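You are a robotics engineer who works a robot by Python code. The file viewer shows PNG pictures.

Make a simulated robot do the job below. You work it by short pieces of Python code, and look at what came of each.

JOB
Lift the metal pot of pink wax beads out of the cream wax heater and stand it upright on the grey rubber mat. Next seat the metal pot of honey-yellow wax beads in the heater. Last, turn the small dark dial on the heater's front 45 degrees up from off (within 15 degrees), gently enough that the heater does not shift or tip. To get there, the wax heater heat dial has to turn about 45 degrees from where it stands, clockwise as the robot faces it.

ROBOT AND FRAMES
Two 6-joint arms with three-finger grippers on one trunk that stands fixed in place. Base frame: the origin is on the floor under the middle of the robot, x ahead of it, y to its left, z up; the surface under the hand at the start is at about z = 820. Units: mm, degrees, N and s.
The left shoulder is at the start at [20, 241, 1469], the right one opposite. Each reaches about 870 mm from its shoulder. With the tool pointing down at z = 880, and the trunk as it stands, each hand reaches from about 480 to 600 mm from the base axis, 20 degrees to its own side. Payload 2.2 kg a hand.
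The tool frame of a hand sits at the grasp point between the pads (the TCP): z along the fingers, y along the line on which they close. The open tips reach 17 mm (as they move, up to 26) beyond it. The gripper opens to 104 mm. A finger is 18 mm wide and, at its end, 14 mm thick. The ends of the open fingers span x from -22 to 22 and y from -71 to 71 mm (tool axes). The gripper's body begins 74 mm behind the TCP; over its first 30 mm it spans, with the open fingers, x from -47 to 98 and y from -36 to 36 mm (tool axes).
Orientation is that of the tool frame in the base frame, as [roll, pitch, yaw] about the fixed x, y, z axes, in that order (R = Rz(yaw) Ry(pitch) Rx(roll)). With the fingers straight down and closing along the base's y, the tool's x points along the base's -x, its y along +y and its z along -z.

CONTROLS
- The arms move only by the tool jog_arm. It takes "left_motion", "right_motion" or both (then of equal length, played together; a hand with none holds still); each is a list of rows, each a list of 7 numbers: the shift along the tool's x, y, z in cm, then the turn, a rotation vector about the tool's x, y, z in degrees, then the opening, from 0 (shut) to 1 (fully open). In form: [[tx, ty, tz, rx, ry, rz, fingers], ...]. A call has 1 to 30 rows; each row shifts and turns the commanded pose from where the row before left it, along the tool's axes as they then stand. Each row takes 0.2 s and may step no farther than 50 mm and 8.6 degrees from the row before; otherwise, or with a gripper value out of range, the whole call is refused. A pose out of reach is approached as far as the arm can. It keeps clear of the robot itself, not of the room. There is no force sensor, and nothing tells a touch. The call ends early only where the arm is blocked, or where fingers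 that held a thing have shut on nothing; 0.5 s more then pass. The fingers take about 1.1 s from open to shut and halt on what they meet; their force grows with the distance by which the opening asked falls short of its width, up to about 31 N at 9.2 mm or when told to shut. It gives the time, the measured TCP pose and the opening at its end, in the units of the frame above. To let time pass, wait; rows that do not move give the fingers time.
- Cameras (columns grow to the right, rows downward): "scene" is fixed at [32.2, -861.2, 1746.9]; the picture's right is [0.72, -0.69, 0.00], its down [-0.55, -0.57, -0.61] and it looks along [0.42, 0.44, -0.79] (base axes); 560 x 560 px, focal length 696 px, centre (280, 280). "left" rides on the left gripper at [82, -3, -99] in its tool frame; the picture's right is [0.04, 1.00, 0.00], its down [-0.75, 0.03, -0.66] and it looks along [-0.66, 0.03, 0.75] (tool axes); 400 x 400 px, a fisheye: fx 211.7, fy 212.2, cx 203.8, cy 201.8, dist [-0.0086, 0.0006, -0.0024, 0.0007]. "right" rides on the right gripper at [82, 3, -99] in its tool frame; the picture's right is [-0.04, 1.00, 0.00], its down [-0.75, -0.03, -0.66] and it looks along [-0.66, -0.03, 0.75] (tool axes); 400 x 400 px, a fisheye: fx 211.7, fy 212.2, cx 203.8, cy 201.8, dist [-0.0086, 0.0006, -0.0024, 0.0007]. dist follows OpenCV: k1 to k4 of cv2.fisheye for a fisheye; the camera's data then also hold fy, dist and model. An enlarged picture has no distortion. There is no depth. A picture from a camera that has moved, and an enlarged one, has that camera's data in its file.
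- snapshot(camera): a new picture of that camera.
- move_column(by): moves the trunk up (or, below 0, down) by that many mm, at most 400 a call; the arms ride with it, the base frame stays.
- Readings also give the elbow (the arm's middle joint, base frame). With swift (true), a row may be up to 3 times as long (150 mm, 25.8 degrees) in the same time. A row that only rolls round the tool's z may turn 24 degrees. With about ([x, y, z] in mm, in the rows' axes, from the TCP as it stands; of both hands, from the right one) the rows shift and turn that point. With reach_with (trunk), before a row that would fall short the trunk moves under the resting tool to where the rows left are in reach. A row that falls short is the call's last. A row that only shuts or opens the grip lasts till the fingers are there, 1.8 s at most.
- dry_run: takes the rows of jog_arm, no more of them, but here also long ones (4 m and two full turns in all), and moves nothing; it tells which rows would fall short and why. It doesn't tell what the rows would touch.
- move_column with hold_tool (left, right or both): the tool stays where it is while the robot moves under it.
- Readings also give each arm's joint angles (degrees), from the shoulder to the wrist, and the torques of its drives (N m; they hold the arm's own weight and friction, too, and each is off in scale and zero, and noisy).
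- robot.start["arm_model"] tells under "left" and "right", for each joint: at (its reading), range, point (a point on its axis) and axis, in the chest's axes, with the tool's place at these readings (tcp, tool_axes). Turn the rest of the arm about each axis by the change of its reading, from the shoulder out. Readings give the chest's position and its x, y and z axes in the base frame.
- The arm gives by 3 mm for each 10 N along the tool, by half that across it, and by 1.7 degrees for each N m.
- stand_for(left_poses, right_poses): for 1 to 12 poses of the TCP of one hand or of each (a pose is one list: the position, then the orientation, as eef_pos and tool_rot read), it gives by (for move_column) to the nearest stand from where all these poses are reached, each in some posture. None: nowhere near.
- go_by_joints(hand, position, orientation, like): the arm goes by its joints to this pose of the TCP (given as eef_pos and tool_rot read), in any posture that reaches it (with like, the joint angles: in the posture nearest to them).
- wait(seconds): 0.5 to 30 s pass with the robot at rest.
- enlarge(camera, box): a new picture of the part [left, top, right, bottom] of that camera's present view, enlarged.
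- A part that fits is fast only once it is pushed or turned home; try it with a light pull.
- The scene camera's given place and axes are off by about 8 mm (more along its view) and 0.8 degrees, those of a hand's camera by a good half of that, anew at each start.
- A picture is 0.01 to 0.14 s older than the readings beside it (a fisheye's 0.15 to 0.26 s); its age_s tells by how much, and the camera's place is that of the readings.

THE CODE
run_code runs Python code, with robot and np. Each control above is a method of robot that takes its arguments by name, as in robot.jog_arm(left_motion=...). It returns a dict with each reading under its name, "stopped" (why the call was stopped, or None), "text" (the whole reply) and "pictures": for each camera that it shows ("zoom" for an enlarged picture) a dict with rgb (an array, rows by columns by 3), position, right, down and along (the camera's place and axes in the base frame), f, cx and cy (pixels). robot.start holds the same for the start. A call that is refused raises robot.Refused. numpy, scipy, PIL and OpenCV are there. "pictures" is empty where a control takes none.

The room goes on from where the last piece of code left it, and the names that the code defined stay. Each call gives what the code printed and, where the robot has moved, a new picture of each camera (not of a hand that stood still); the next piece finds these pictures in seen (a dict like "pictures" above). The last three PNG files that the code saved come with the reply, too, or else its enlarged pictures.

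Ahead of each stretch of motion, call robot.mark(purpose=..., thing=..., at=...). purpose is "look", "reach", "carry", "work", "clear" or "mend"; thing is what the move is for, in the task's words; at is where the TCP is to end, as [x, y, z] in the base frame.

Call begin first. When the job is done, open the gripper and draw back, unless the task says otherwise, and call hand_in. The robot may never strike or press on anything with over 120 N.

Request:
begin()

```text
The code runs in /workdir/runs/start0.
time_s: 0.0
left_eef_pos: [500.6, 241.5, 962.8]
left_tool_rot: [-180.0, 0.0, -180.0]
left_opening: 104.2
left_joint angles: [23.1, 0.0, 0.0, 74.2, 0.0, -97.2, 0.0]
left_joint torques: [16.47, -0.03, 1.5, 7.81, -0.13, 0.25, -0.08]
left_elbow: [181.8, 241.4, 1164.1]
right_eef_pos: [362.6, -406.2, 1185.7]
right_tool_rot: [180.0, -0.1, -179.9]
right_opening: 103.9
right_joint angles: [-35.0, 130.0, 0.0, 119.4, 105.7, -40.6, 35.2]
right_joint torques: [13.08, 9.28, -0.34, -1.57, 0.13, -0.01, -0.09]
right_elbow: [173.2, -503.0, 1632.4]
trunk travel left (down, up): [-661.0, 81.0]
chest position: [0.4, -0.1, 1470.1]
chest axes: [[1.0, 0.0004, -0.0018], [-0.0004, 1.0, 0.0001], [0.0018, -0.0001, 1.0]]
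at 0 s; pictures: scene, right, left
```

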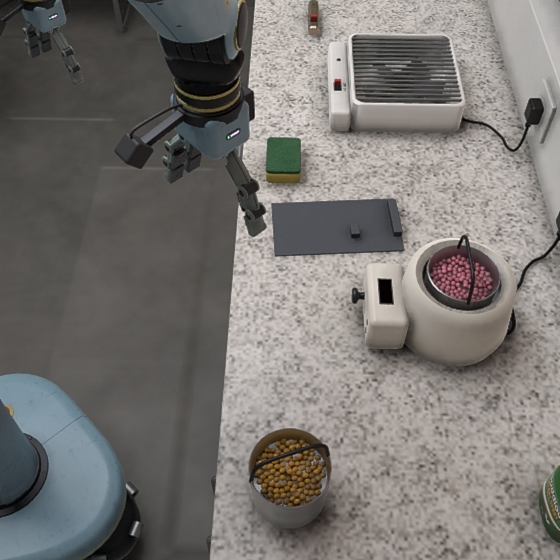

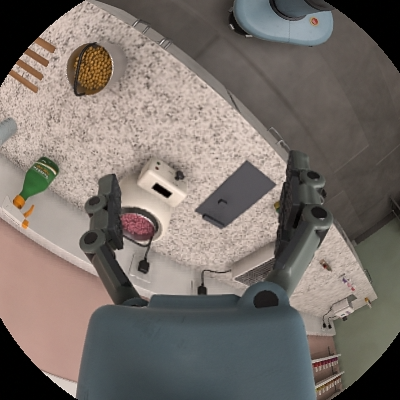

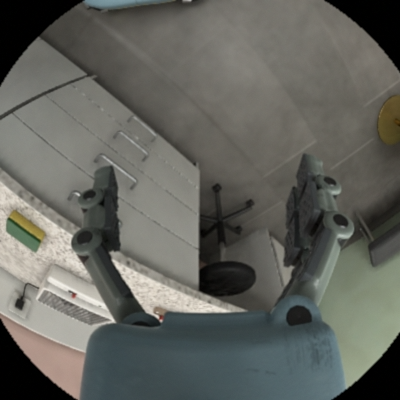

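```python
import pprint
print(robot.start.keys())
for k,v in robot.start['pictures'].items():
    print(k,{a:(b if a!='rgb' else b.shape) for a,b in v.items()})
pprint.pprint(robot.start['arm_model'])
z1=robot.enlarge(camera='scene',box=[340,220,530,380])
z2=robot.enlarge(camera='scene',box=[230,415,350,535])
z3=robot.enlarge(camera='scene',box=[260,160,420,290])
print(z1['text'])
print({a:(b if a!='rgb' else b.shape) for a,b in z1['pictures']['zoom'].items()})
```

```text
dict_keys(['stopped', 'text', 'time_s', 'left_eef_pos', 'left_tool_rot', 'left_opening', 'left_joint angles', 'left_joint torques', 'left_elbow', 'right_eef_pos', 'right_tool_rot', 'right_opening', 'right_joint angles', 'right_joint torques', 'right_elbow', 'trunk travel left (down, up)', 'chest position', 'chest axes', 'pictures', 'arm_model'])
scene {'position': array([  32.2, -861.2, 1746.9]), 'right': array([ 0.7228, -0.6911,  0.    ]), 'down': array([-0.5485, -0.5736, -0.6084]), 'along': array([ 0.4205,  0.4397, -0.7936]), 'f': 696.4, 'cx': 280.0, 'cy': 280.0, 'age_s': 0.09, 'rgb': (560, 560, 3)}
right {'position': array([ 282.4, -401.7, 1283.8]), 'right': array([0.0394, 0.9992, 0.0025]), 'down': array([ 0.754 , -0.0314,  0.6561]), 'along': array([ 0.6557, -0.0239, -0.7547]), 'f': 211.7, 'cx': 203.8, 'cy': 201.8, 'fy': 212.2, 'dist': array([-0.0086,  0.0006, -0.0024,  0.0007]), 'model': 'fisheye', 'age_s': 0.236, 'rgb': (400, 400, 3)}
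left {'position': array([ 419.8,  237.9, 1060.9]), 'right': array([-0.0411,  0.9992, -0.    ]), 'down': array([0.755 , 0.0312, 0.655 ]), 'along': array([ 0.6545,  0.0269, -0.7557]), 'f': 211.7, 'cx': 203.8, 'cy': 201.8, 'fy': 212.2, 'dist': array([-0.0086,  0.0006, -0.0024,  0.0007]), 'model': 'fisheye', 'age_s': 0.169, 'rgb': (400, 400, 3)}
{'left': {'at': [23.11, 0.0, 0.0, 74.16, 0.0, -97.19, 0.0],
          'axis': [[0.0, -1.0, 0.0001],
                   [0.9196, 0.0, 0.3929],
                   [0.0, 0.0, 0.0],
                   [0.0, -1.0, 0.0001],
                   [-0.9919, 0.0, -0.1269],
                   [0.0, -1.0, 0.0001],
                   [-0.0017, 0.0001, 1.0]],
          'point': [[19.5, 170.4, 0.2],
                    [19.5, 241.3, 0.2],
                    [59.9, 241.3, -94.5],
                    [182.3, 241.3, -303.4],
                    [286.7, 241.3, -320.7],
                    [500.4, 241.3, -293.4],
                    [500.5, 241.3, -348.4]],
          'range': [[-66.0, 170.0],
                    [-23.0, 147.0],
                    [0.0, 0.0],
                    [2.0, 144.0],
                    [-164.0, 164.0],
                    [-115.0, 115.0],
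                    [-172.0, 172.0]],
          'slides': [False, False, False, False, False, False, False],
          'tcp': [500.7, 241.3, -505.6],
          'tool_axes': [[-1.0, -0.0001, -0.0017],
                        [-0.0001, 1.0, -0.0001],
                        [0.0017, -0.0001, -1.0]]},
 'right': {'at': [-35.04, 130.0, 0.0, 119.37, 105.74, -40.59, 35.18],
           'axis': [[0.0, -1.0, 0.0001],
                    [-0.8189, 0.0001, 0.5739],
                    [0.0, 0.0, 0.0],
                    [0.4396, 0.6429, 0.6273],
                    [0.5328, 0.3756, -0.7583],
                    [0.5767, -0.817, 0.0005],
                    [0.0016, 0.0004, -1.0]],
           'point': [[19.5, -170.1, 0.3],
                     [19.5, -241.0, 0.3],
                     [57.5, -319.9, 54.5],
                     [171.0, -503.9, 163.5],
                     [247.0, -486.1, 92.0],
                     [361.8, -405.2, -71.3],
                     [361.9, -405.2, -126.3]],
           'range': [[-66.0, 170.0],
                     [-23.0, 147.0],
                     [0.0, 0.0],
                     [2.0, 144.0],
                     [-164.0, 164.0],
                     [-115.0, 115.0],
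                     [-172.0, 172.0]],
           'slides': [False, False, False, False, False, False, False],
           'tcp': [362.1, -405.1, -283.5],
           'tool_axes': [[-1.0, -0.0007, -0.0016],
                         [-0.0007, 1.0, 0.0004],
                         [0.0016, 0.0004, -1.0]]}}
2.95 times; it has an f, cx and cy of its own
{'position': array([  32.2, -861.2, 1746.9]), 'right': array([ 0.7228, -0.6911,  0.    ]), 'down': array([-0.5485, -0.5736, -0.6084]), 'along': array([ 0.4205,  0.4397, -0.7936]), 'f': 2052.5, 'cx': -176.8, 'cy': 221.1, 'age_s': 0.09, 'rgb': (560, 560, 3)}
at 0 s; pictures: 002_zoom.png, 003_zoom.png, 004_zoom.png
```

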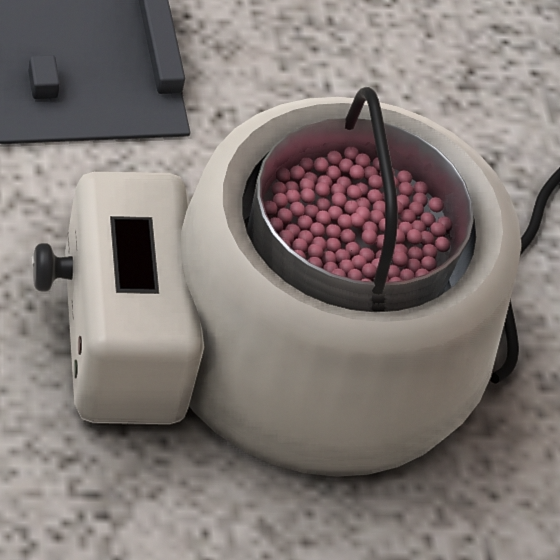

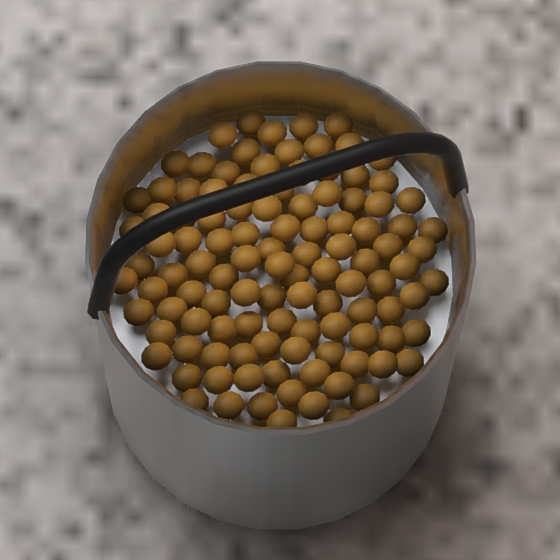

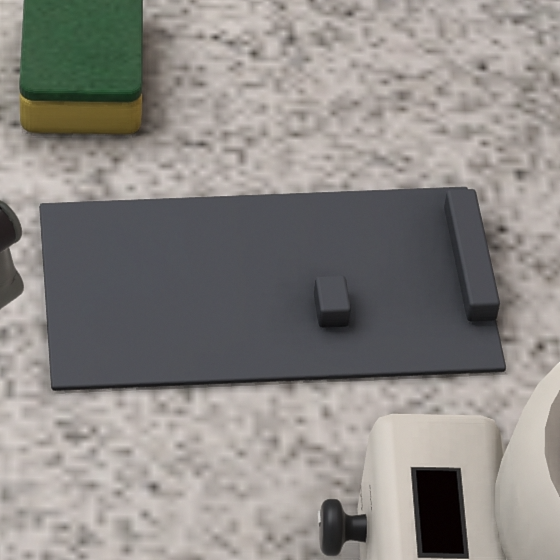

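```python
S1,S2,S3=[z['pictures']['zoom'] for z in (z1,z2,z3)]
r1=robot.enlarge(camera='right',box=[105,150,205,250])['pictures']['zoom']
r2=robot.enlarge(camera='right',box=[55,30,135,110])['pictures']['zoom']
r3=robot.enlarge(camera='right',box=[185,145,285,245])['pictures']['zoom']
print({a:(b if a!='rgb' else b.shape) for a,b in r1.items()})
```

```text
{'position': array([ 282.4, -401.7, 1283.8]), 'right': array([0.0394, 0.9992, 0.0025]), 'down': array([ 0.754 , -0.0314,  0.6561]), 'along': array([ 0.6557, -0.0239, -0.7547]), 'f': 765.5, 'cx': 395.5, 'cy': 207.3, 'age_s': 0.236, 'rgb': (400, 400, 3)}
at 0 s; pictures: 005_zoom.png, 006_zoom.png, 007_zoom.png
```

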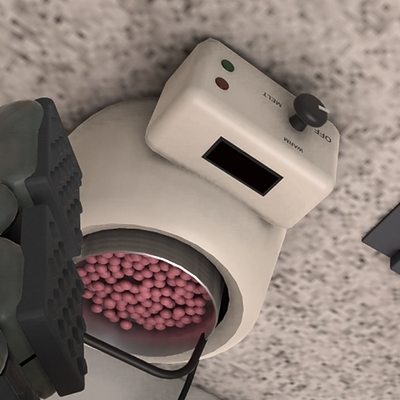

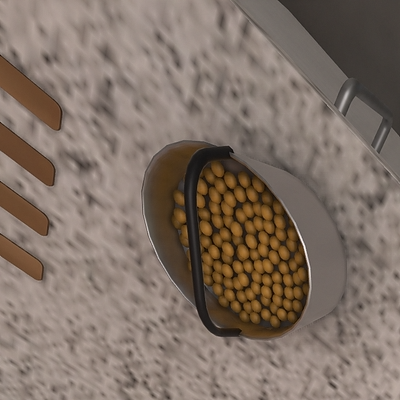

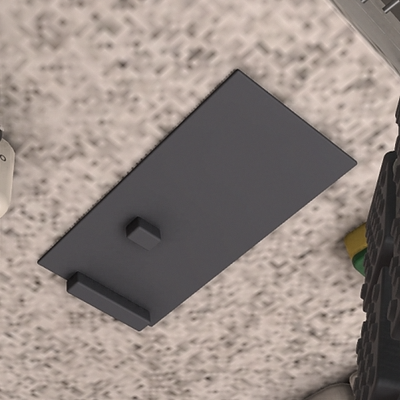

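```python
import cv2
from scipy.spatial.transform import Rotation as Rot
from PIL import Image, ImageDraw
np.set_printoptions(precision=1,suppress=True)
def ray(c,u,v):
    if c.get('model')=='fisheye':
        K=np.array([[c['f'],0,c['cx']],[0,c['fy'],c['cy']],[0,0,1]])
        x,y=cv2.fisheye.undistortPoints(np.array([[[u,v]]],float),K,np.array(c['dist']))[0,0]
    else:
        x=(u-c['cx'])/c['f'];y=(v-c['cy'])/c.get('fy',c['f'])
    d=x*np.array(c['right'])+y*np.array(c['down'])+np.array(c['along'])
    return np.array(c['position'],float),d/np.linalg.norm(d)
def onz(c,u,v,z):
    o,d=ray(c,u,v);return o+d*(z-o[2])/d[2]
def tri(*obs):
    A=np.zeros((3,3));b=np.zeros(3);rs=[ray(*o) for o in obs]
    for o,d in rs:
        M=np.eye(3)-np.outer(d,d);A+=M;b+=M@o
    p=np.linalg.solve(A,b)
    return p,[round(float(np.linalg.norm(np.cross(p-o,d))),1) for o,d in rs]
def proj(c,P):
    P=np.atleast_2d(P)-np.array(c['position'])
    X=np.stack([P@c['right'],P@c['down'],P@c['along']],1)
    if c.get('model')=='fisheye':
        r=np.hypot(X[:,0],X[:,1]);t=np.arctan2(r,X[:,2]);k=c['dist']
        td=t*(1+k[0]*t**2+k[1]*t**4+k[2]*t**6+k[3]*t**8)
        return np.stack([c['cx']+c['f']*td*X[:,0]/r,c['cy']+c['fy']*td*X[:,1]/r],1)
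    return np.stack([c['cx']+c['f']*X[:,0]/X[:,2],c['cy']+c.get('fy',c['f'])*X[:,1]/X[:,2]],1)
print('mat')
for a,b in [((51,387),(237,69)),((40,204),(357,162)),((505,370),(37,262))]:
    print(tri((S3,*a),(r3,*b)), onz(S3,*a,822), onz(r3,*b,822))
print('lug',tri((S3,332,295),(r3,143,237)))
print('yellow handle ends',tri((S2,97,314),(r2,232,152)),tri((S2,460,194),(r2,241,333)))
print('dial',tri((S1,42,267),(r1,311,108)))
print('disp')
for a,b in [((111,217),(282,177)),((152,217),(264,196)),((115,293),(220,137)),((159,293),(202,157))]:
    print(tri((S1,*a),(r1,*b)))
print('led',tri((S1,80,345),(r1,222,84)),tri((S1,76,369),(r1,227,66)))
print('pink handle end',tri((S1,350,127),(r1,204,335)))
for n,c in [('S1',S1),('r1',r1),('r2',r2)]:
    Image.fromarray(c['rgb']).resize((c['rgb'].shape[1]*2,)*2,Image.LANCZOS).save(n+'.png')
```

```text
mat
(array([ 554.6, -300.2,  814.9]), [1.3, 1.3]) [ 552.1 -304.   822. ] [ 549.  -301.9  822. ]
(array([ 641.2, -200.8,  807.5]), [1.1, 1.1]) [ 633.1 -210.2  822. ] [ 629.  -207.5  822. ]
(array([ 728.7, -446.9,  812. ]), [0.3, 0.3]) [ 721.7 -451.2  822. ] [ 718.9 -446.1  822. ]
lug (array([ 692.7, -361.2,  826. ]), [0.7, 0.7])
yellow handle ends (array([ 234.9, -594.6,  891.5]), [0.8, 0.8]) (array([ 331.5, -638.7,  890.1]), [0.6, 0.6])
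dial (array([ 570.1, -469. ,  849.5]), [1.3, 1.3])
disp
(array([ 598.5, -488.4,  887.1]), [1.0, 1.0])
(array([ 614.8, -503. ,  886.4]), [0.8, 0.8])
(array([ 562.6, -522.9,  888.7]), [0.4, 0.4])
(array([ 579.4, -538.1,  887.2]), [0.7, 0.7])
led (array([ 540.5, -521.9,  862.2]), [0.7, 0.7]) (array([ 540.2, -522.2,  840.3]), [0.7, 0.7])
pink handle end (array([ 704. , -554. ,  931.3]), [0.4, 0.4])
at 0 s; pictures: S1.png, r1.png, r2.png
```

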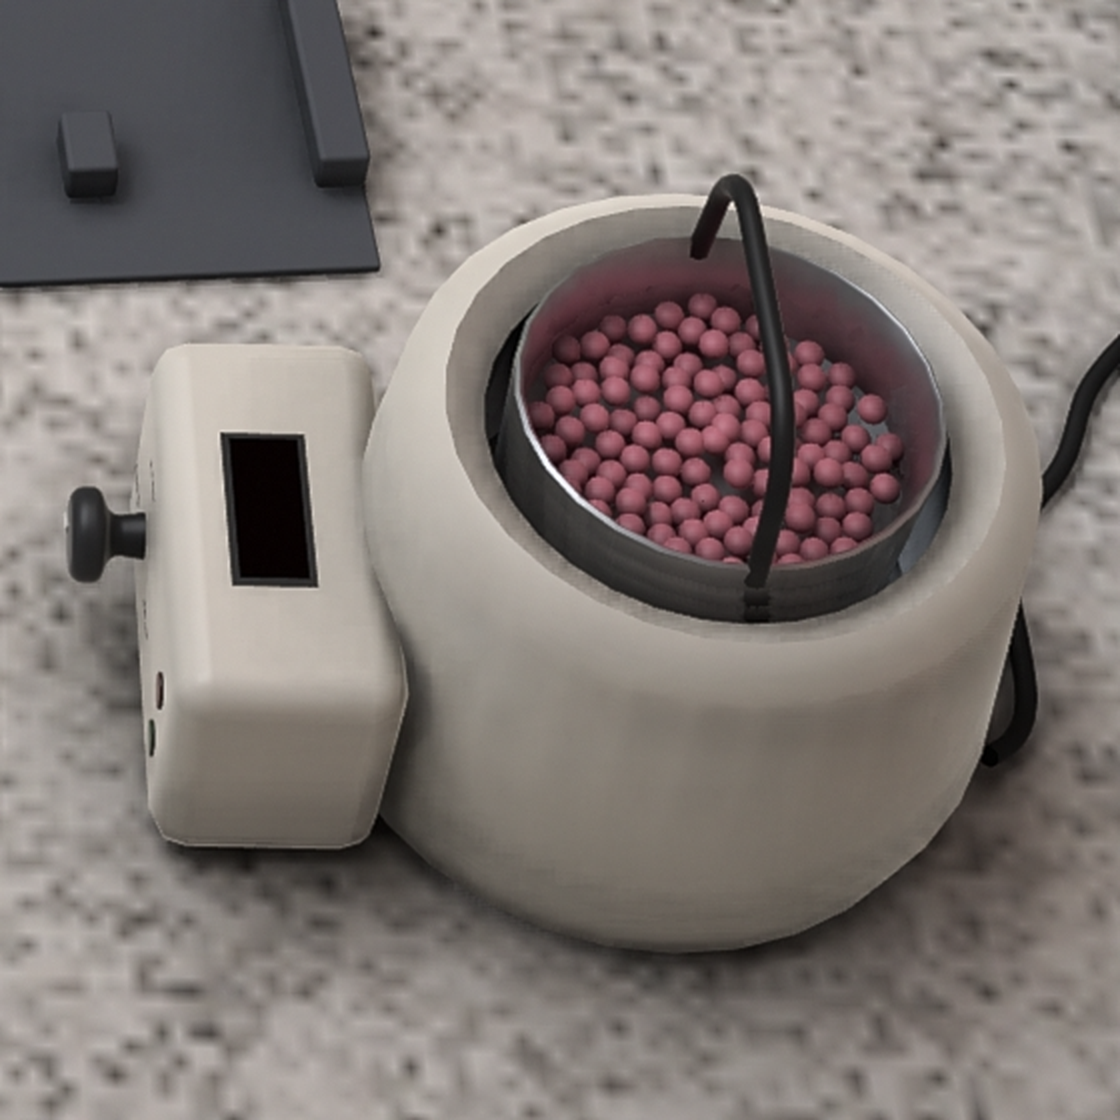

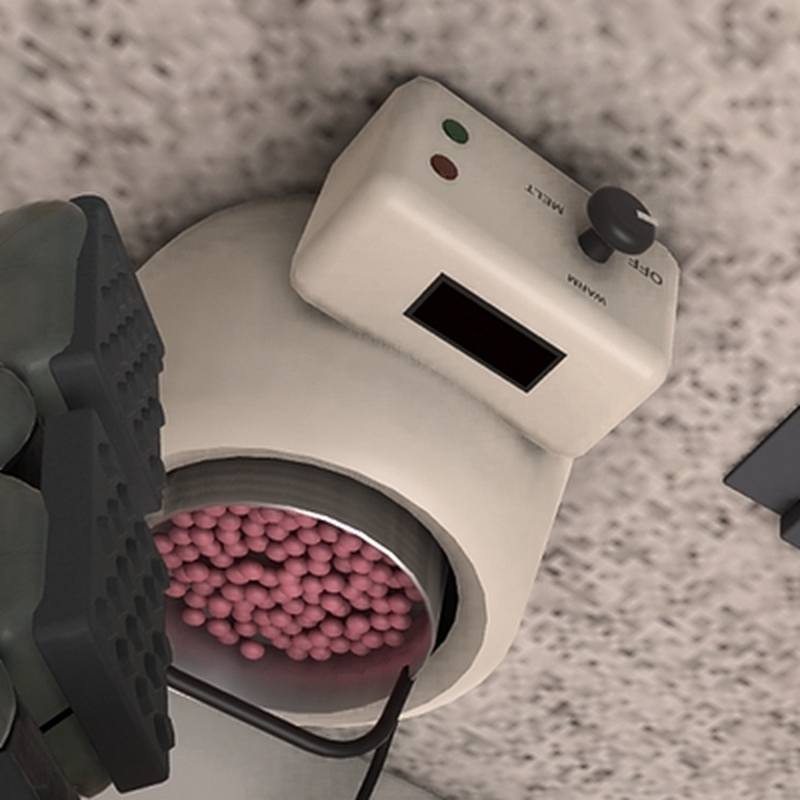

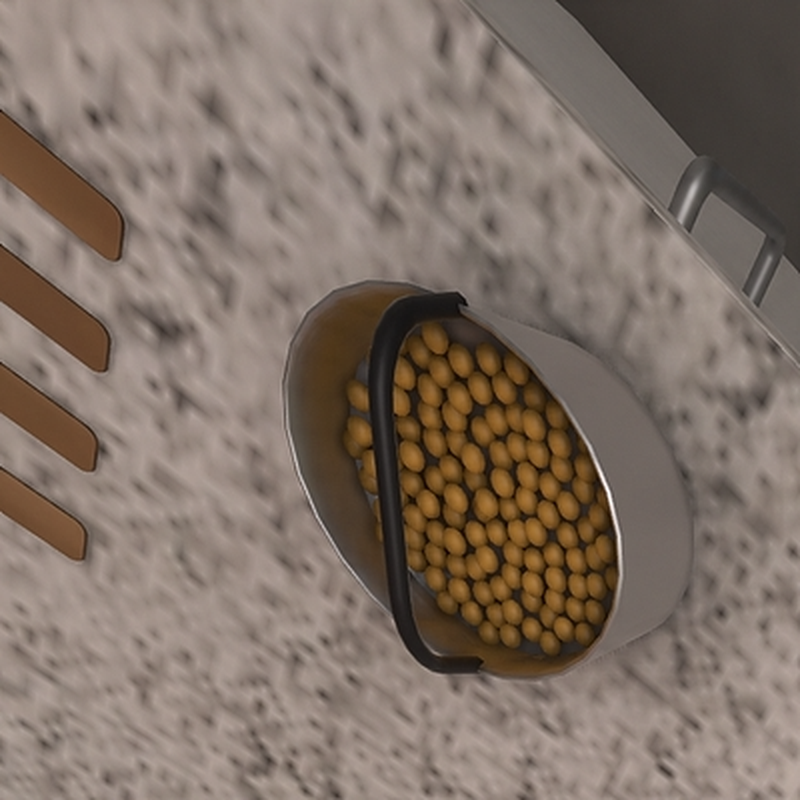

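```python
from scipy.optimize import least_squares
def fitcirc(obs,x0,fixr=None):
    def res(x):
        r=[]
        for c,pts in obs:
            for u,v in pts:
                p=onz(c,u,v,x[2]);r.append(np.hypot(p[0]-x[0],p[1]-x[1])-(x[3] if fixr is None else fixr))
        return np.array(r)
    s=least_squares(res,x0);return s.x,np.abs(s.fun).max()
h=lambda L:[(a/2,b/2) for a,b in L]
yr_S=[(86,240),(100,180),(150,110),(215,72),(285,62),(350,76),(410,112),(465,190),(476,255),(460,330),(415,388),(350,424),(285,431),(215,419),(150,382),(110,330)]
yr_r=h([(284,380),(295,330),(335,290),(385,281),(500,340),(565,410),(608,490),(622,570),(605,640),(565,675),(520,680),(370,595),(320,525),(290,450)])
print('yellow rim',fitcirc([(S2,yr_S),(r2,yr_r)],[283,-616,890,52]))
pr_S=h([(513,380),(530,315),(590,262),(660,240),(790,252),(860,290),(920,355),(946,430),(930,500),(870,552),(790,568),(700,560),(620,526),(545,455)])
pr_r=h([(170,512),(235,501),(310,510),(380,545),(425,595),(435,640),(415,682)])
print('pink rim',fitcirc([(S1,pr_S),(r1,pr_r)],[660,-590,930,52]))
hr_S=h([(446,380),(465,300),(530,240),(610,210),(690,204),(850,245),(940,320),(997,430),(985,530),(920,605),(800,640),(690,632),(570,580),(480,490)])
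hr_r=h([(170,455),(250,447),(350,470),(440,530),(485,600),(475,665),(430,705)])
print('heater top ring',fitcirc([(S1,hr_S),(r1,hr_r)],[660,-590,920,70]))
def onplane(c,u,v,p0,n):
    o,d=ray(c,u,v);return o+d*np.dot(np.array(p0)-o,n)/np.dot(d,n)
a=np.array([234.9,-594.6,891.5]);b=np.array([331.5,-638.7,890.1]);t=(b-a);t[2]=0;t/=np.linalg.norm(t);n=np.array([-t[1],t[0],0]);m=(a+b)/2
print(m,np.degrees(np.arctan2(t[1],t[0])))
for c,pts in [(S2,[(97,314),(103,280),(120,250),(160,223),(220,200),(290,177),(350,157),(400,144),(435,143),(453,160),(460,194)]),(r2,h([(464,304),(425,305),(395,320),(381,370),(385,450),(393,540),(402,610),(418,650),(445,666),(482,666)]))]:
    for u,v in pts:
        p=onplane(c,u,v,m,n);print(round((p-m)@t,1),round(p[2],1),end=' | ')
    print()
print('pink ends',onz(S1,350,127,931),onz(S1,378,291,931))
print('yellow bottom',fitcirc([(S2,[(115,410),(150,468),(210,512),(285,529),(350,515),(410,468),(440,410)]),(r2,h([(600,355),(650,405),(685,480),(692,540),(675,600),(640,630)]))],[283,-616,815,50]))
```

```text
yellow rim (array([ 283.4, -616.8,  899.3,   52.9]), np.float64(1.3324587935545509))
pink rim (array([ 667.5, -590.1,  936.3,   53.3]), np.float64(1.7349467243423007))
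heater top ring (array([ 666. , -589.6,  931.2,   69.6]), np.float64(1.8120933167449778))
[ 283.2 -616.7  890.8] -24.537728476577808
-52.2 891.6 | -49.8 913.5 | -44.6 929.6 | -33.3 938.5 | -16.8 940.6 | 2.7 940.5 | 19.5 940.7 | 33.7 938.4 | 44.0 931.4 | 50.1 916.0 | 53.6 890.6 | 
-53.9 891.3 | -51.2 913.2 | -46.2 929.0 | -34.4 937.9 | -15.6 939.6 | 7.5 939.9 | 27.5 938.6 | 40.7 931.5 | 48.4 915.7 | 52.5 890.1 | 
pink ends [ 704.7 -553.7  931. ] [ 630.6 -627.4  931. ]
yellow bottom (array([ 282.5, -616.2,  811.5,   49.4]), np.float64(2.2879255786916843))
at 0 s; pictures: none, as the robot has not moved
```

```python
def Rtool(xdir,tilt=0,tdir=None):
    a=np.radians(xdir);x=np.array([np.cos(a),np.sin(a),0]);z=np.array([0,0,-1.]);R=np.stack([x,np.cross(z,x),z],1)
    if tilt:
        d=np.array([np.cos(np.radians(tdir)),np.sin(np.radians(tdir)),0]);ax=np.cross(z,d)
        R=Rot.from_rotvec(ax*np.radians(tilt)).as_matrix()@R
    return R
rpy=lambda R:Rot.from_matrix(R).as_euler('xyz',degrees=True)
R_of=lambda e:Rot.from_euler('xyz',e,degrees=True).as_matrix()
pose=lambda p,R:[float(v) for v in list(p)+list(rpy(R))]
for tilt in (0,10,20,25,30,35,40,45):
    R=Rtool(225,tilt,315)
    try:
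        r=robot.stand_for(right_poses=[pose([667,-590,985],R),pose([667,-590,1090],R)])
        print(tilt,r['text'])
    except Exception as e: print(tilt,e)
g1=robot.enlarge(camera='scene',box=[110,90,280,260])
g2=robot.enlarge(camera='right',box=[60,130,350,330])
```

```text
0 by: None
10 by: None
20 by: None
25 by: None
30 by: -300.0
35 by: -300.0
40 by: -300.0
45 by: -400.0
at 0 s; pictures: scene, 016_zoom.png, 017_zoom.png
```

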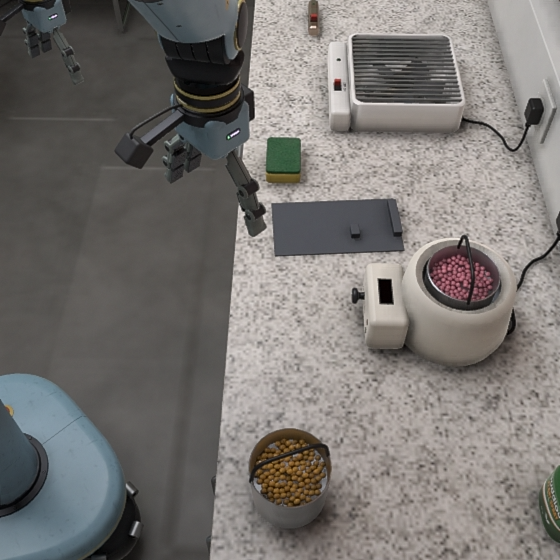

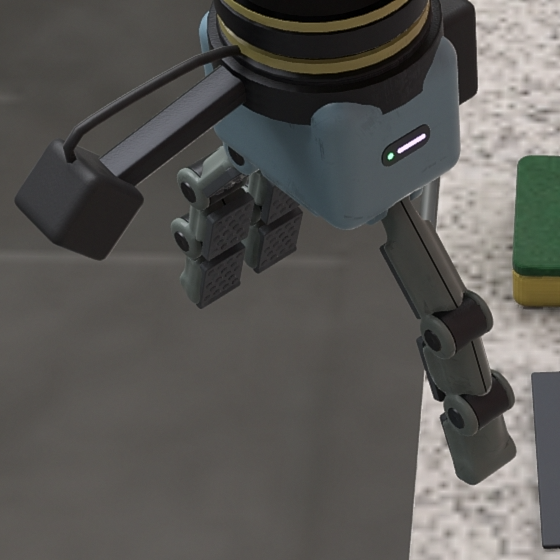

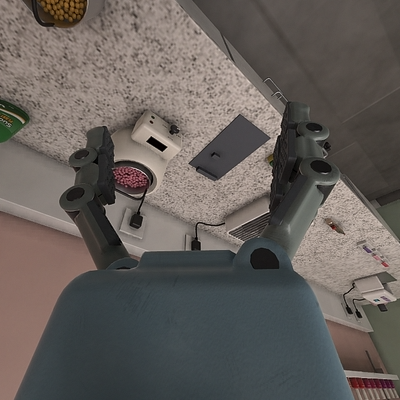

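```python
AM=robot.start['arm_model']['right']
q0=np.array(AM['at']);AX=np.array(AM['axis']);PT=np.array(AM['point']);RG=np.array(AM['range'])
idx=[0,1,3,4,5,6]
def fk(q,chest=np.array([0,0,1470.]),full=False):
    R=np.eye(3);t=np.zeros(3);pts=[]
    for i in range(7):
        pts.append(R@PT[i]+t+chest)
        if i==2: continue
        Ri=Rot.from_rotvec(AX[i]/np.linalg.norm(AX[i])*np.radians(q[i]-q0[i])).as_matrix()
        t=R@(PT[i]-Ri@PT[i])+t;R=R@Ri
    p=R@np.array(AM['tcp'])+t+chest;Rt=R@np.array(AM['tool_axes']).T
    return (p,Rt,pts) if full else (p,Rt)
def ik(p,R,qs,cz):
    ch=np.array([0,0,cz])
    def f(x):
        q=np.zeros(7);q[idx]=x;pp,RR=fk(q,ch)
        return np.r_[pp-p,200*Rot.from_matrix(RR@R.T).as_rotvec()]
    x0=np.clip(np.array(qs,float)[idx],RG[idx,0]+.01,RG[idx,1]-.01)
    s=least_squares(f,x0,bounds=(RG[idx,0],RG[idx,1]),max_nfev=100)
    q=np.zeros(7);q[idx]=s.x;return q,np.linalg.norm(s.fun)
rng=np.random.default_rng(0)
def allik(p,R,cz,n=25):
    out=[]
    for k in range(n):
        q,e=ik(np.array(p,float),R,rng.uniform(RG[:,0],RG[:,1]),cz)
        if e<1 and not any(np.abs(q-o).max()<2 for o in out): out.append(q)
    return out
SC=robot.start['pictures']['scene'];LC=robot.start['pictures']['left']
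print('edge',onz(SC,254,0,815),onz(SC,228,340,815),onz(SC,210,558,815))
print('stool',onz(LC,220,218,50),'sponge',onz(SC,284,182,815),'bottle',onz(SC,545,520,815),'wall',onz(SC,556,230,815))
cz=1170
for name,p,R in [('start',[362.6,-406.2,1185.7],Rtool(180)),('pink',[667,-590,985],Rtool(225,35,315)),('pinkup',[667,-590,1090],Rtool(225,35,315)),('mat',[647,-294,950],Rtool(255,35,345)),('mat2',[647,-294,950],Rtool(225,35,315)),('yel',[283,-617,945],Rtool(155.5,35,245.5)),('yel2',[283,-617,945],Rtool(155.5,35,-24.5)),('dial',[570,-469,858],Rtool(134,60,314)),('dial2',[570,-469,858],Rtool(314,60,314))]:
    print(name)
    for q in allik(p,R,cz): print('   ',q,'elbow',fk(q,np.array([0,0,cz]),True)[2][3])
```

```text
edge [1074.6  320.5  815. ] [ 383.9 -374.5  815. ] [ 148.1 -609.3  815. ]
stool [1436.   389.9   50. ] sponge [ 692.8 -181.4  815. ] bottle [ 502.7 -880.7  815. ] wall [ 959.7 -604.   815. ]
start
    [  -0.1  144.1    0.   106.6  -37.1   76.5 -170.1] elbow [  50.5 -442.2 1448.2]
    [ -0.1 144.1   0.  106.6 142.9 -76.5   9.9] elbow [  50.5 -442.2 1448.2]
pink
    [ 61.1  27.9   0.   51.9  -0.4 -83.3 -66.1] elbow [ 299.9 -401.4 1050.5]
pinkup
    [ 73.7  27.1   0.   48.4  -4.5 -90.8 -70.4] elbow [ 321.2 -397.5 1114. ]
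mat
    [ 42.1   3.2   0.   89.3  -5.4 -97.3 -78.8] elbow [ 272.1 -260.4  936.8]
mat2
    [ 46.7  -4.4   0.   80.1 -28.5 -99.9 -54.3] elbow [ 289.5 -214.4  957.9]
    [ 46.7  -4.4   0.   80.1 151.4 100.  125.7] elbow [ 289.5 -214.4  957.9]
yel
yel2
dial
    [  16.2   16.9    0.    97.8  154.4   71.  -133.5] elbow [ 140.5 -340.6  863.5]
    [ 16.2  16.9   0.   97.8 -25.6 -71.   46.5] elbow [ 140.5 -340.5  863.4]
dial2
    [  16.2   16.8    0.    97.8  -25.6  -71.  -133.5] elbow [ 140.5 -340.4  863.4]
    [ 16.2  16.9   0.   97.8 154.4  71.   46.5] elbow [ 140.5 -340.5  863.4]
at 0 s; pictures: none, as the robot has not moved
```

```python
def best(p,R,cz,seeds=([50,25,0,55,0,-80,-60],[30,45,0,90,40,-80,0],[30,45,0,90,-40,-80,0])):
    b=None
    for s in seeds:
        q,e=ik(np.array(p,float),R,s,cz)
        if b is None or e<b[1]-.2: b=(q,e)
        if e<.5: break
    return b
def show(name,p,R,cz):
    q,e=best(p,R,cz);print('   %-8s'%name,q,'ERR %.0f'%e if e>1 else '')
for cz in (1220,1270,1320):
  for tilt in (35,45):
    print(cz,tilt)
    show('pink',[667,-590,982],Rtool(225,tilt,315),cz)
    show('pinkup',[667,-590,1090],Rtool(225,tilt,315),cz)
    show('mat',[647,-294,950],Rtool(255,tilt,345),cz)
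    show('matup',[647,-294,1050],Rtool(255,tilt,345),cz)
    show('yelA',[283,-617,945],Rtool(155.5,tilt,245.5),cz)
    show('yelAup',[300,-617,1020],Rtool(155.5,tilt,245.5),cz)
    show('yelB',[283,-617,945],Rtool(155.5,tilt,-24.5),cz)
    show('yelBup',[300,-617,1020],Rtool(155.5,tilt,-24.5),cz)
```

```text
1220 35
   pink     [ 56.6  27.5   0.   50.3   0.3 -77.8 -64.2] 
   pinkup   [ 67.1  27.7   0.   51.2  -2.1 -87.9 -68.3] 
   mat      [ 37.5   3.2   0.   87.4  -5.4 -90.8 -77.9] 
   matup    [  47.5    3.3    0.    89.9   -5.5 -103.1  -79.6] 
   yelA     [ -18.    90.     0.   110.    59.7 -100.1   47.2] ERR 6
   yelAup   [  -4.8   90.     0.   109.9   62.7 -110.6   40.9] ERR 5
   yelB     [-22.3  90.    0.  113.9  48.5 -76.7  66.7] ERR 126
   yelBup   [ -0.9  90.    0.  106.7  67.3 -89.5  46.7] ERR 125
1220 45
   pink     [ 48.5  27.6   0.   60.9  -3.1 -72.4 -59.9] 
   pinkup   [ 58.5  28.3   0.   63.3  -3.6 -83.3 -65.1] 
   mat      [ 31.5   2.3   0.   93.3  -8.4 -81.  -77.5] 
   matup    [ 41.4   2.4   0.   97.   -8.2 -94.4 -79.8] 
   yelA     [ -11.1   76.4    0.   112.6   40.5 -115.    40. ] ERR 7
   yelAup   [-22.5 109.5   0.  111.8  70.8 -97.5  53.3] 
   yelB     [-42.9  90.    0.  125.2   6.1 -79.  102.8] ERR 130
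   yelBup   [ -9.9  90.    0.  120.9  44.7 -89.2  69.9] ERR 140
1270 35
   pink     [ 53.8  26.8   0.   46.5   0.2 -71.4 -62.7] 
   pinkup   [ 61.6  27.9   0.   52.   -0.6 -83.8 -66.3] 
   mat      [ 33.8   3.    0.   84.1  -5.5 -83.8 -77. ] 
   matup    [ 42.1   3.2   0.   89.3  -5.4 -97.3 -78.8] 
   yelA     [ -13.9   74.9    0.   107.9   45.3 -104.8   40.5] 
   yelAup   [  -9.7   85.7    0.   109.5   57.3 -106.6   42.1] 
   yelB     [-37.4  90.    0.  114.6  31.  -64.2  82.2] ERR 110
   yelBup   [-13.7  90.    0.  109.7  58.1 -79.3  56.4] ERR 121
1270 45
   pink     [ 45.7  26.6   0.   56.9  -4.1 -66.  -57.7] 
   pinkup   [ 53.3  28.2   0.   63.2  -3.  -78.7 -62.6] 
   mat      [ 27.9   2.1   0.   89.5  -8.8 -73.6 -76.2] 
   matup    [ 36.1   2.4   0.   95.8  -8.2 -88.  -78.6] 
   yelA     [  -9.4   64.1    0.   108.6   26.4 -115.    32.6] ERR 8
   yelAup   [-34.7 115.2   0.  109.8  72.4 -86.4  59.8] 
   yelB     [-57.   90.    0.  118.6 -13.  -67.  119.5] ERR 105
   yelBup   [-28.6  90.    0.  123.5  24.1 -80.4  87.5] ERR 130
1320 35
   pink     [ 52.7  25.7   0.   39.7  -0.7 -63.6 -61.5] 
   pinkup   [ 57.2  27.6   0.   50.7   0.2 -78.7 -64.5] 
   mat      [ 31.    2.8   0.   79.4  -5.9 -76.4 -76.1] 
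   matup    [ 37.5   3.2   0.   87.4  -5.4 -90.8 -77.9] 
   yelA     [ -10.6   62.1    0.   103.3   31.8 -106.1   33.1] 
   yelAup   [  -6.    71.     0.   106.8   42.1 -111.5   35.1] 
   yelB     [-50.6  90.    0.  110.6  12.5 -49.2  98.5] ERR 84
   yelBup   [-27.3  90.    0.  111.6  44.9 -67.6  68.8] ERR 109
1320 45
   pink     [ 44.3  25.3   0.   50.7  -5.8 -58.6 -55.6] 
   pinkup   [ 49.1  27.7   0.   61.3  -3.1 -73.3 -60.3] 
   mat      [ 25.2   2.    0.   84.2  -9.5 -65.9 -74.7] 
   matup    [ 31.5   2.3   0.   93.3  -8.4 -81.  -77.5] 
   yelA     [  -5.7   51.3    0.   102.    10.8 -114.6   24.1] 
   yelAup   [  -7.1   67.3    0.   109.2   30.4 -115.    32.7] ERR 16
   yelB     [-64.3  90.    0.  110.8 -25.5 -54.5 132.4] ERR 74
   yelBup   [-45.5  90.    0.  120.5   3.  -69.5 105.2] ERR 111
at 0 s; pictures: none, as the robot has not moved
```

```python
cz=1340
Rp=Rtool(225,35,315)
Hp=np.array([667,-590,982.])
pre=Hp-95*Rp[:,2]
print(pre,rpy(Rp))
for n,p in [('pink',Hp),('pre',pre),('up',Hp+[0,0,105])]: show(n,p,Rp,cz)
show('yelA',[283,-617,945],Rtool(155.5,35,245.5),cz);show('yelAup',[300,-617,1020],Rtool(155.5,35,245.5),cz)
qp,e=best(pre+[0,0,130],Rp,1470)
for s in np.linspace(0,1,11):
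    q=q0+(qp-q0)*s;p,R,pts=fk(q,full=True);print(round(s,1),p,np.round(R[:,2],2).tolist(),pts[3])
print(robot.stand_for(right_poses=[pose(pre+[0,0,130],Rp)])['text'])
```

```text
[ 628.5 -551.5 1059.8] [-145.    0. -135.]
   pink     [ 53.   25.2   0.   35.7  -1.3 -59.9 -61. ] 
   pre      [ 42.3  27.5   0.   68.8   2.7 -83.4 -58.3] 
   up       [ 55.6  27.3   0.   49.4   0.3 -76.  -63.8] 
   yelA     [  -9.8   58.1    0.   101.1   27.4 -105.3   30.8] 
   yelAup   [  -5.7   66.9    0.   105.4   37.5 -111.4   33. ] 
0.0 [ 362.1 -405.1 1186.5] [0.0, 0.0, -1.0] [ 171.  -503.9 1633.5]
0.1 [ 409.1 -458.8 1216.2] [0.19, -0.04, -0.98] [ 124.6 -539.  1607.7]
0.2 [ 442.8 -515.5 1243. ] [0.35, -0.11, -0.93] [  86.5 -564.5 1568.1]
0.3 [ 464.6 -570.7 1261.7] [0.46, -0.18, -0.87] [  60.6 -579.7 1518.1]
0.4 [ 478.4 -619.2 1268.6] [0.53, -0.26, -0.81] [  49.4 -584.1 1462.2]
0.5 [ 489.4 -655.8 1262.4] [0.55, -0.33, -0.76] [  54.1 -577.6 1405.4]
0.6 [ 503.  -675.7 1245.4] [0.55, -0.39, -0.74] [  74.2 -560.3 1353. ]
0.7 [ 523.4 -675.8 1222.5] [0.52, -0.42, -0.74] [ 107.4 -532.8 1309.6]
0.8 [ 552.4 -654.4 1200.9] [0.48, -0.43, -0.76] [ 150.4 -496.  1279.2]
0.9 [ 588.7 -612.1 1187.9] [0.44, -0.42, -0.79] [ 198.6 -451.1 1264.2]
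1.0 [ 628.5 -551.5 1189.8] [0.41, -0.41, -0.82] [ 247.  -399.4 1265.7]
by: -100.0
at 0 s; pictures: scene
```

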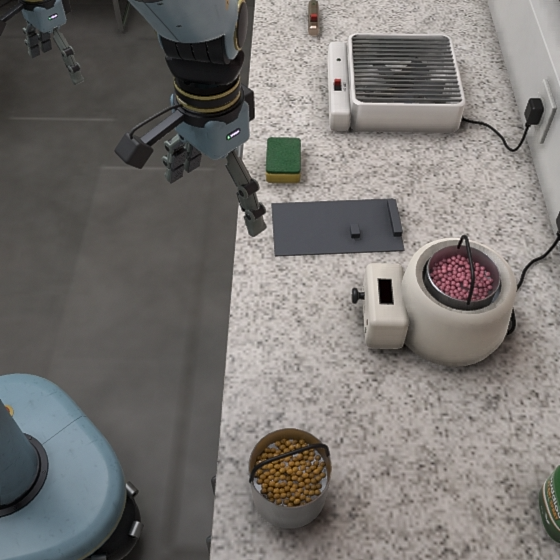

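```python
def row(p0,R0,p1,R1,g):
    return [float(v) for v in list(R0.T@(np.array(p1)-p0)/10)+list(np.degrees(Rot.from_matrix(R0.T@R1).as_rotvec()))+[g]]
P=np.array(robot.start['right_eef_pos']);Rc=R_of(robot.start['right_tool_rot'])
print(robot.dry_run(right_motion=[row(P,Rc,pre+[0,0,130],Rp,1)])['text'])
for n,ps in [('pre',[pose(pre,Rp)]),('pink',[pose(Hp,Rp)]),('yel',[pose([283,-617,945],Rtool(155.5,35,245.5))]),('all',[pose(Hp,Rp),pose([283,-617,945],Rtool(155.5,35,245.5)),pose([647,-294,950],Rtool(255,35,345)),pose([570,-469,858],Rtool(314,60,314))])]:
    print(n,robot.stand_for(right_poses=ps)['text'])
```

```text
right hand would fall short: row 1 (row 1: joint 2 at its end (1 is at the shoulder); short by 141.0 mm and 26.0 degrees; another posture of the arm reaches the last pose; with reach_with the robot looks for a place from which the rows are in reach)
pre by: -300.0
pink by: -400.0
yel by: -100.0
all by: -200.0
at 0 s; pictures: scene
```

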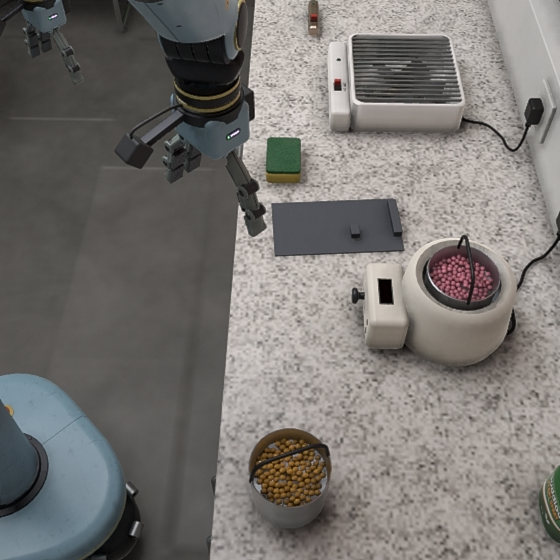

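```python
robot.mark(purpose='reach',thing='handle of the metal pot of pink wax beads',at=[667,-590,982])
qp,e=best(pre+[0,0,140],Rp,1470)
r=robot.go_by_joints(hand='right',position=[float(v) for v in pre+[0,0,140]],orientation=[float(v) for v in rpy(Rp)],like=[float(v) for v in qp])
print(r['text'])
A0=robot.snapshot(camera='right')['pictures']['right']
A0s=robot.snapshot(camera='scene')['pictures']['scene']
uv=proj(A0,[667,-590,940])[0];print(uv)
A1=robot.enlarge(camera='right',box=[int(uv[0]-65),int(uv[1]-65),int(uv[0]+65),int(uv[1]+65)])['pictures']['zoom']
uv=proj(A0,[570,-469,855])[0];print(uv)
try: A2=robot.enlarge(camera='right',box=[int(uv[0]-35),int(uv[1]-35),int(uv[0]+35),int(uv[1]+35)])['pictures']['zoom']
except Exception as e: print(e)
if r['stopped'] is None and np.linalg.norm(np.array(r['right_eef_pos'])-pre-[0,0,140])<10:
    r=robot.move_column(by=-140);print(r['text'])
```

```text
time_s: 3.8
left_eef_pos: [500.9, 241.3, 962.4]
left_tool_rot: [-180.0, 0.0, -180.0]
left_opening: 104.2
left_joint angles: [23.2, 0.0, 0.0, 73.7, 0.0, -96.8, 0.0]
left_joint torques: [16.64, -0.02, 1.22, 8.03, -0.02, 0.2, -0.14]
left_elbow: [181.9, 240.2, 1167.0]
right_eef_pos: [628.5, -550.2, 1199.2]
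right_tool_rot: [-145.0, -0.1, -135.1]
right_opening: 103.9
right_joint angles: [43.0, 27.6, 0.0, 69.5, 2.6, -84.8, -58.5]
right_joint torques: [20.71, 6.96, -0.32, 7.83, -0.46, 0.74, -0.16]
right_elbow: [250.1, -398.2, 1266.8]
trunk travel left (down, up): [-661.0, 81.0]
chest position: [2.0, -0.5, 1471.5]
chest axes: [[1.0, 0.0, -0.0017], [0.0, 1.0, 0.0002], [0.0017, -0.0002, 1.0]]
[267.4 100.2]
[354.5 122.2]
time_s: 6.1
left_eef_pos: [500.7, 241.0, 821.8]
left_tool_rot: [-180.0, 0.0, -180.0]
left_opening: 104.2
left_joint angles: [23.3, 0.0, 0.0, 75.1, 0.0, -97.6, 0.0]
left_joint torques: [16.27, -0.03, 1.39, 7.28, -0.09, 0.32, -0.04]
left_elbow: [185.0, 243.1, 1024.4]
right_eef_pos: [630.0, -552.8, 1059.5]
right_tool_rot: [-145.0, 0.0, -135.1]
right_opening: 103.9
right_joint angles: [43.2, 28.1, 0.0, 70.8, 3.2, -85.4, -58.3]
right_joint torques: [19.51, 7.83, -0.32, 7.73, -0.42, 0.85, -0.03]
right_elbow: [251.5, -401.9, 1125.4]
trunk travel left (down, up): [-521.0, 221.0]
chest position: [4.1, -0.4, 1328.8]
chest axes: [[0.9999, 0.0, -0.0152], [0.0, 1.0, 0.0001], [0.0152, -0.0001, 0.9999]]
at 6 s; pictures: scene, right, left, 030_zoom.png, 031_zoom.png
```

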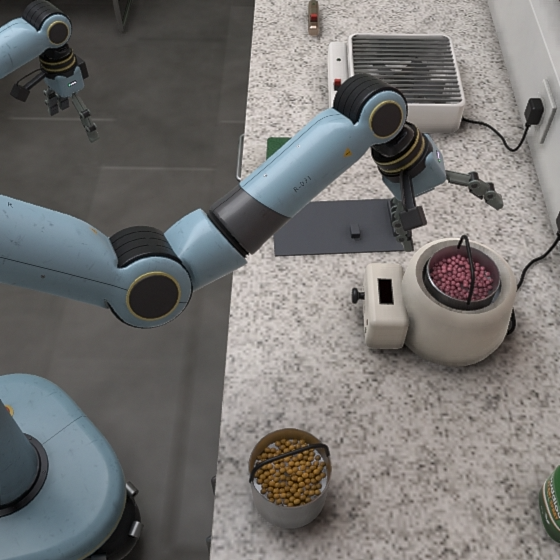

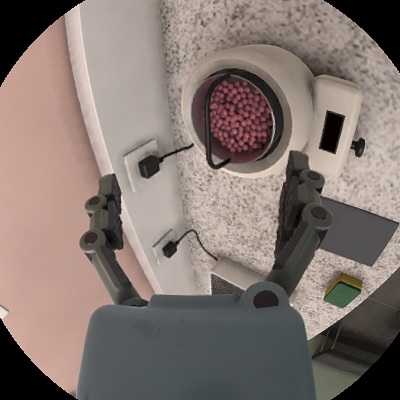

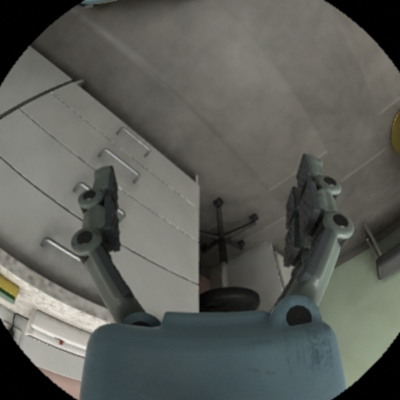

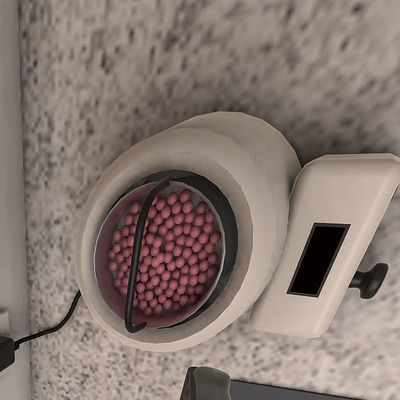

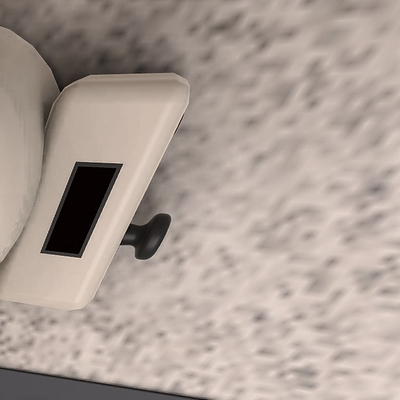

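```python
last=r
B0=robot.snapshot(camera='right')['pictures']['right']
B1=robot.enlarge(camera='right',box=[175,50,305,180])['pictures']['zoom']
B2=robot.enlarge(camera='right',box=[305,100,375,170])['pictures']['zoom']
B3=robot.enlarge(camera='right',box=[305,185,399,279])['pictures']['zoom']
def save(n,cs,k=2):
    ims=[cv2.resize(c['rgb'] if isinstance(c,dict) else c,None,fx=k,fy=k,interpolation=cv2.INTER_CUBIC) for c in cs]
    H=max(i.shape[0] for i in ims);ims=[np.pad(i,((0,H-i.shape[0]),(0,0),(0,0))) for i in ims]
    Image.fromarray(np.hstack(ims)).save(n+'.png')
save('a',[A1,B1]);save('b',[A2,B2]);save('c',[A0,B3])
```

```text
at 6 s; pictures: a.png, b.png, c.png
```

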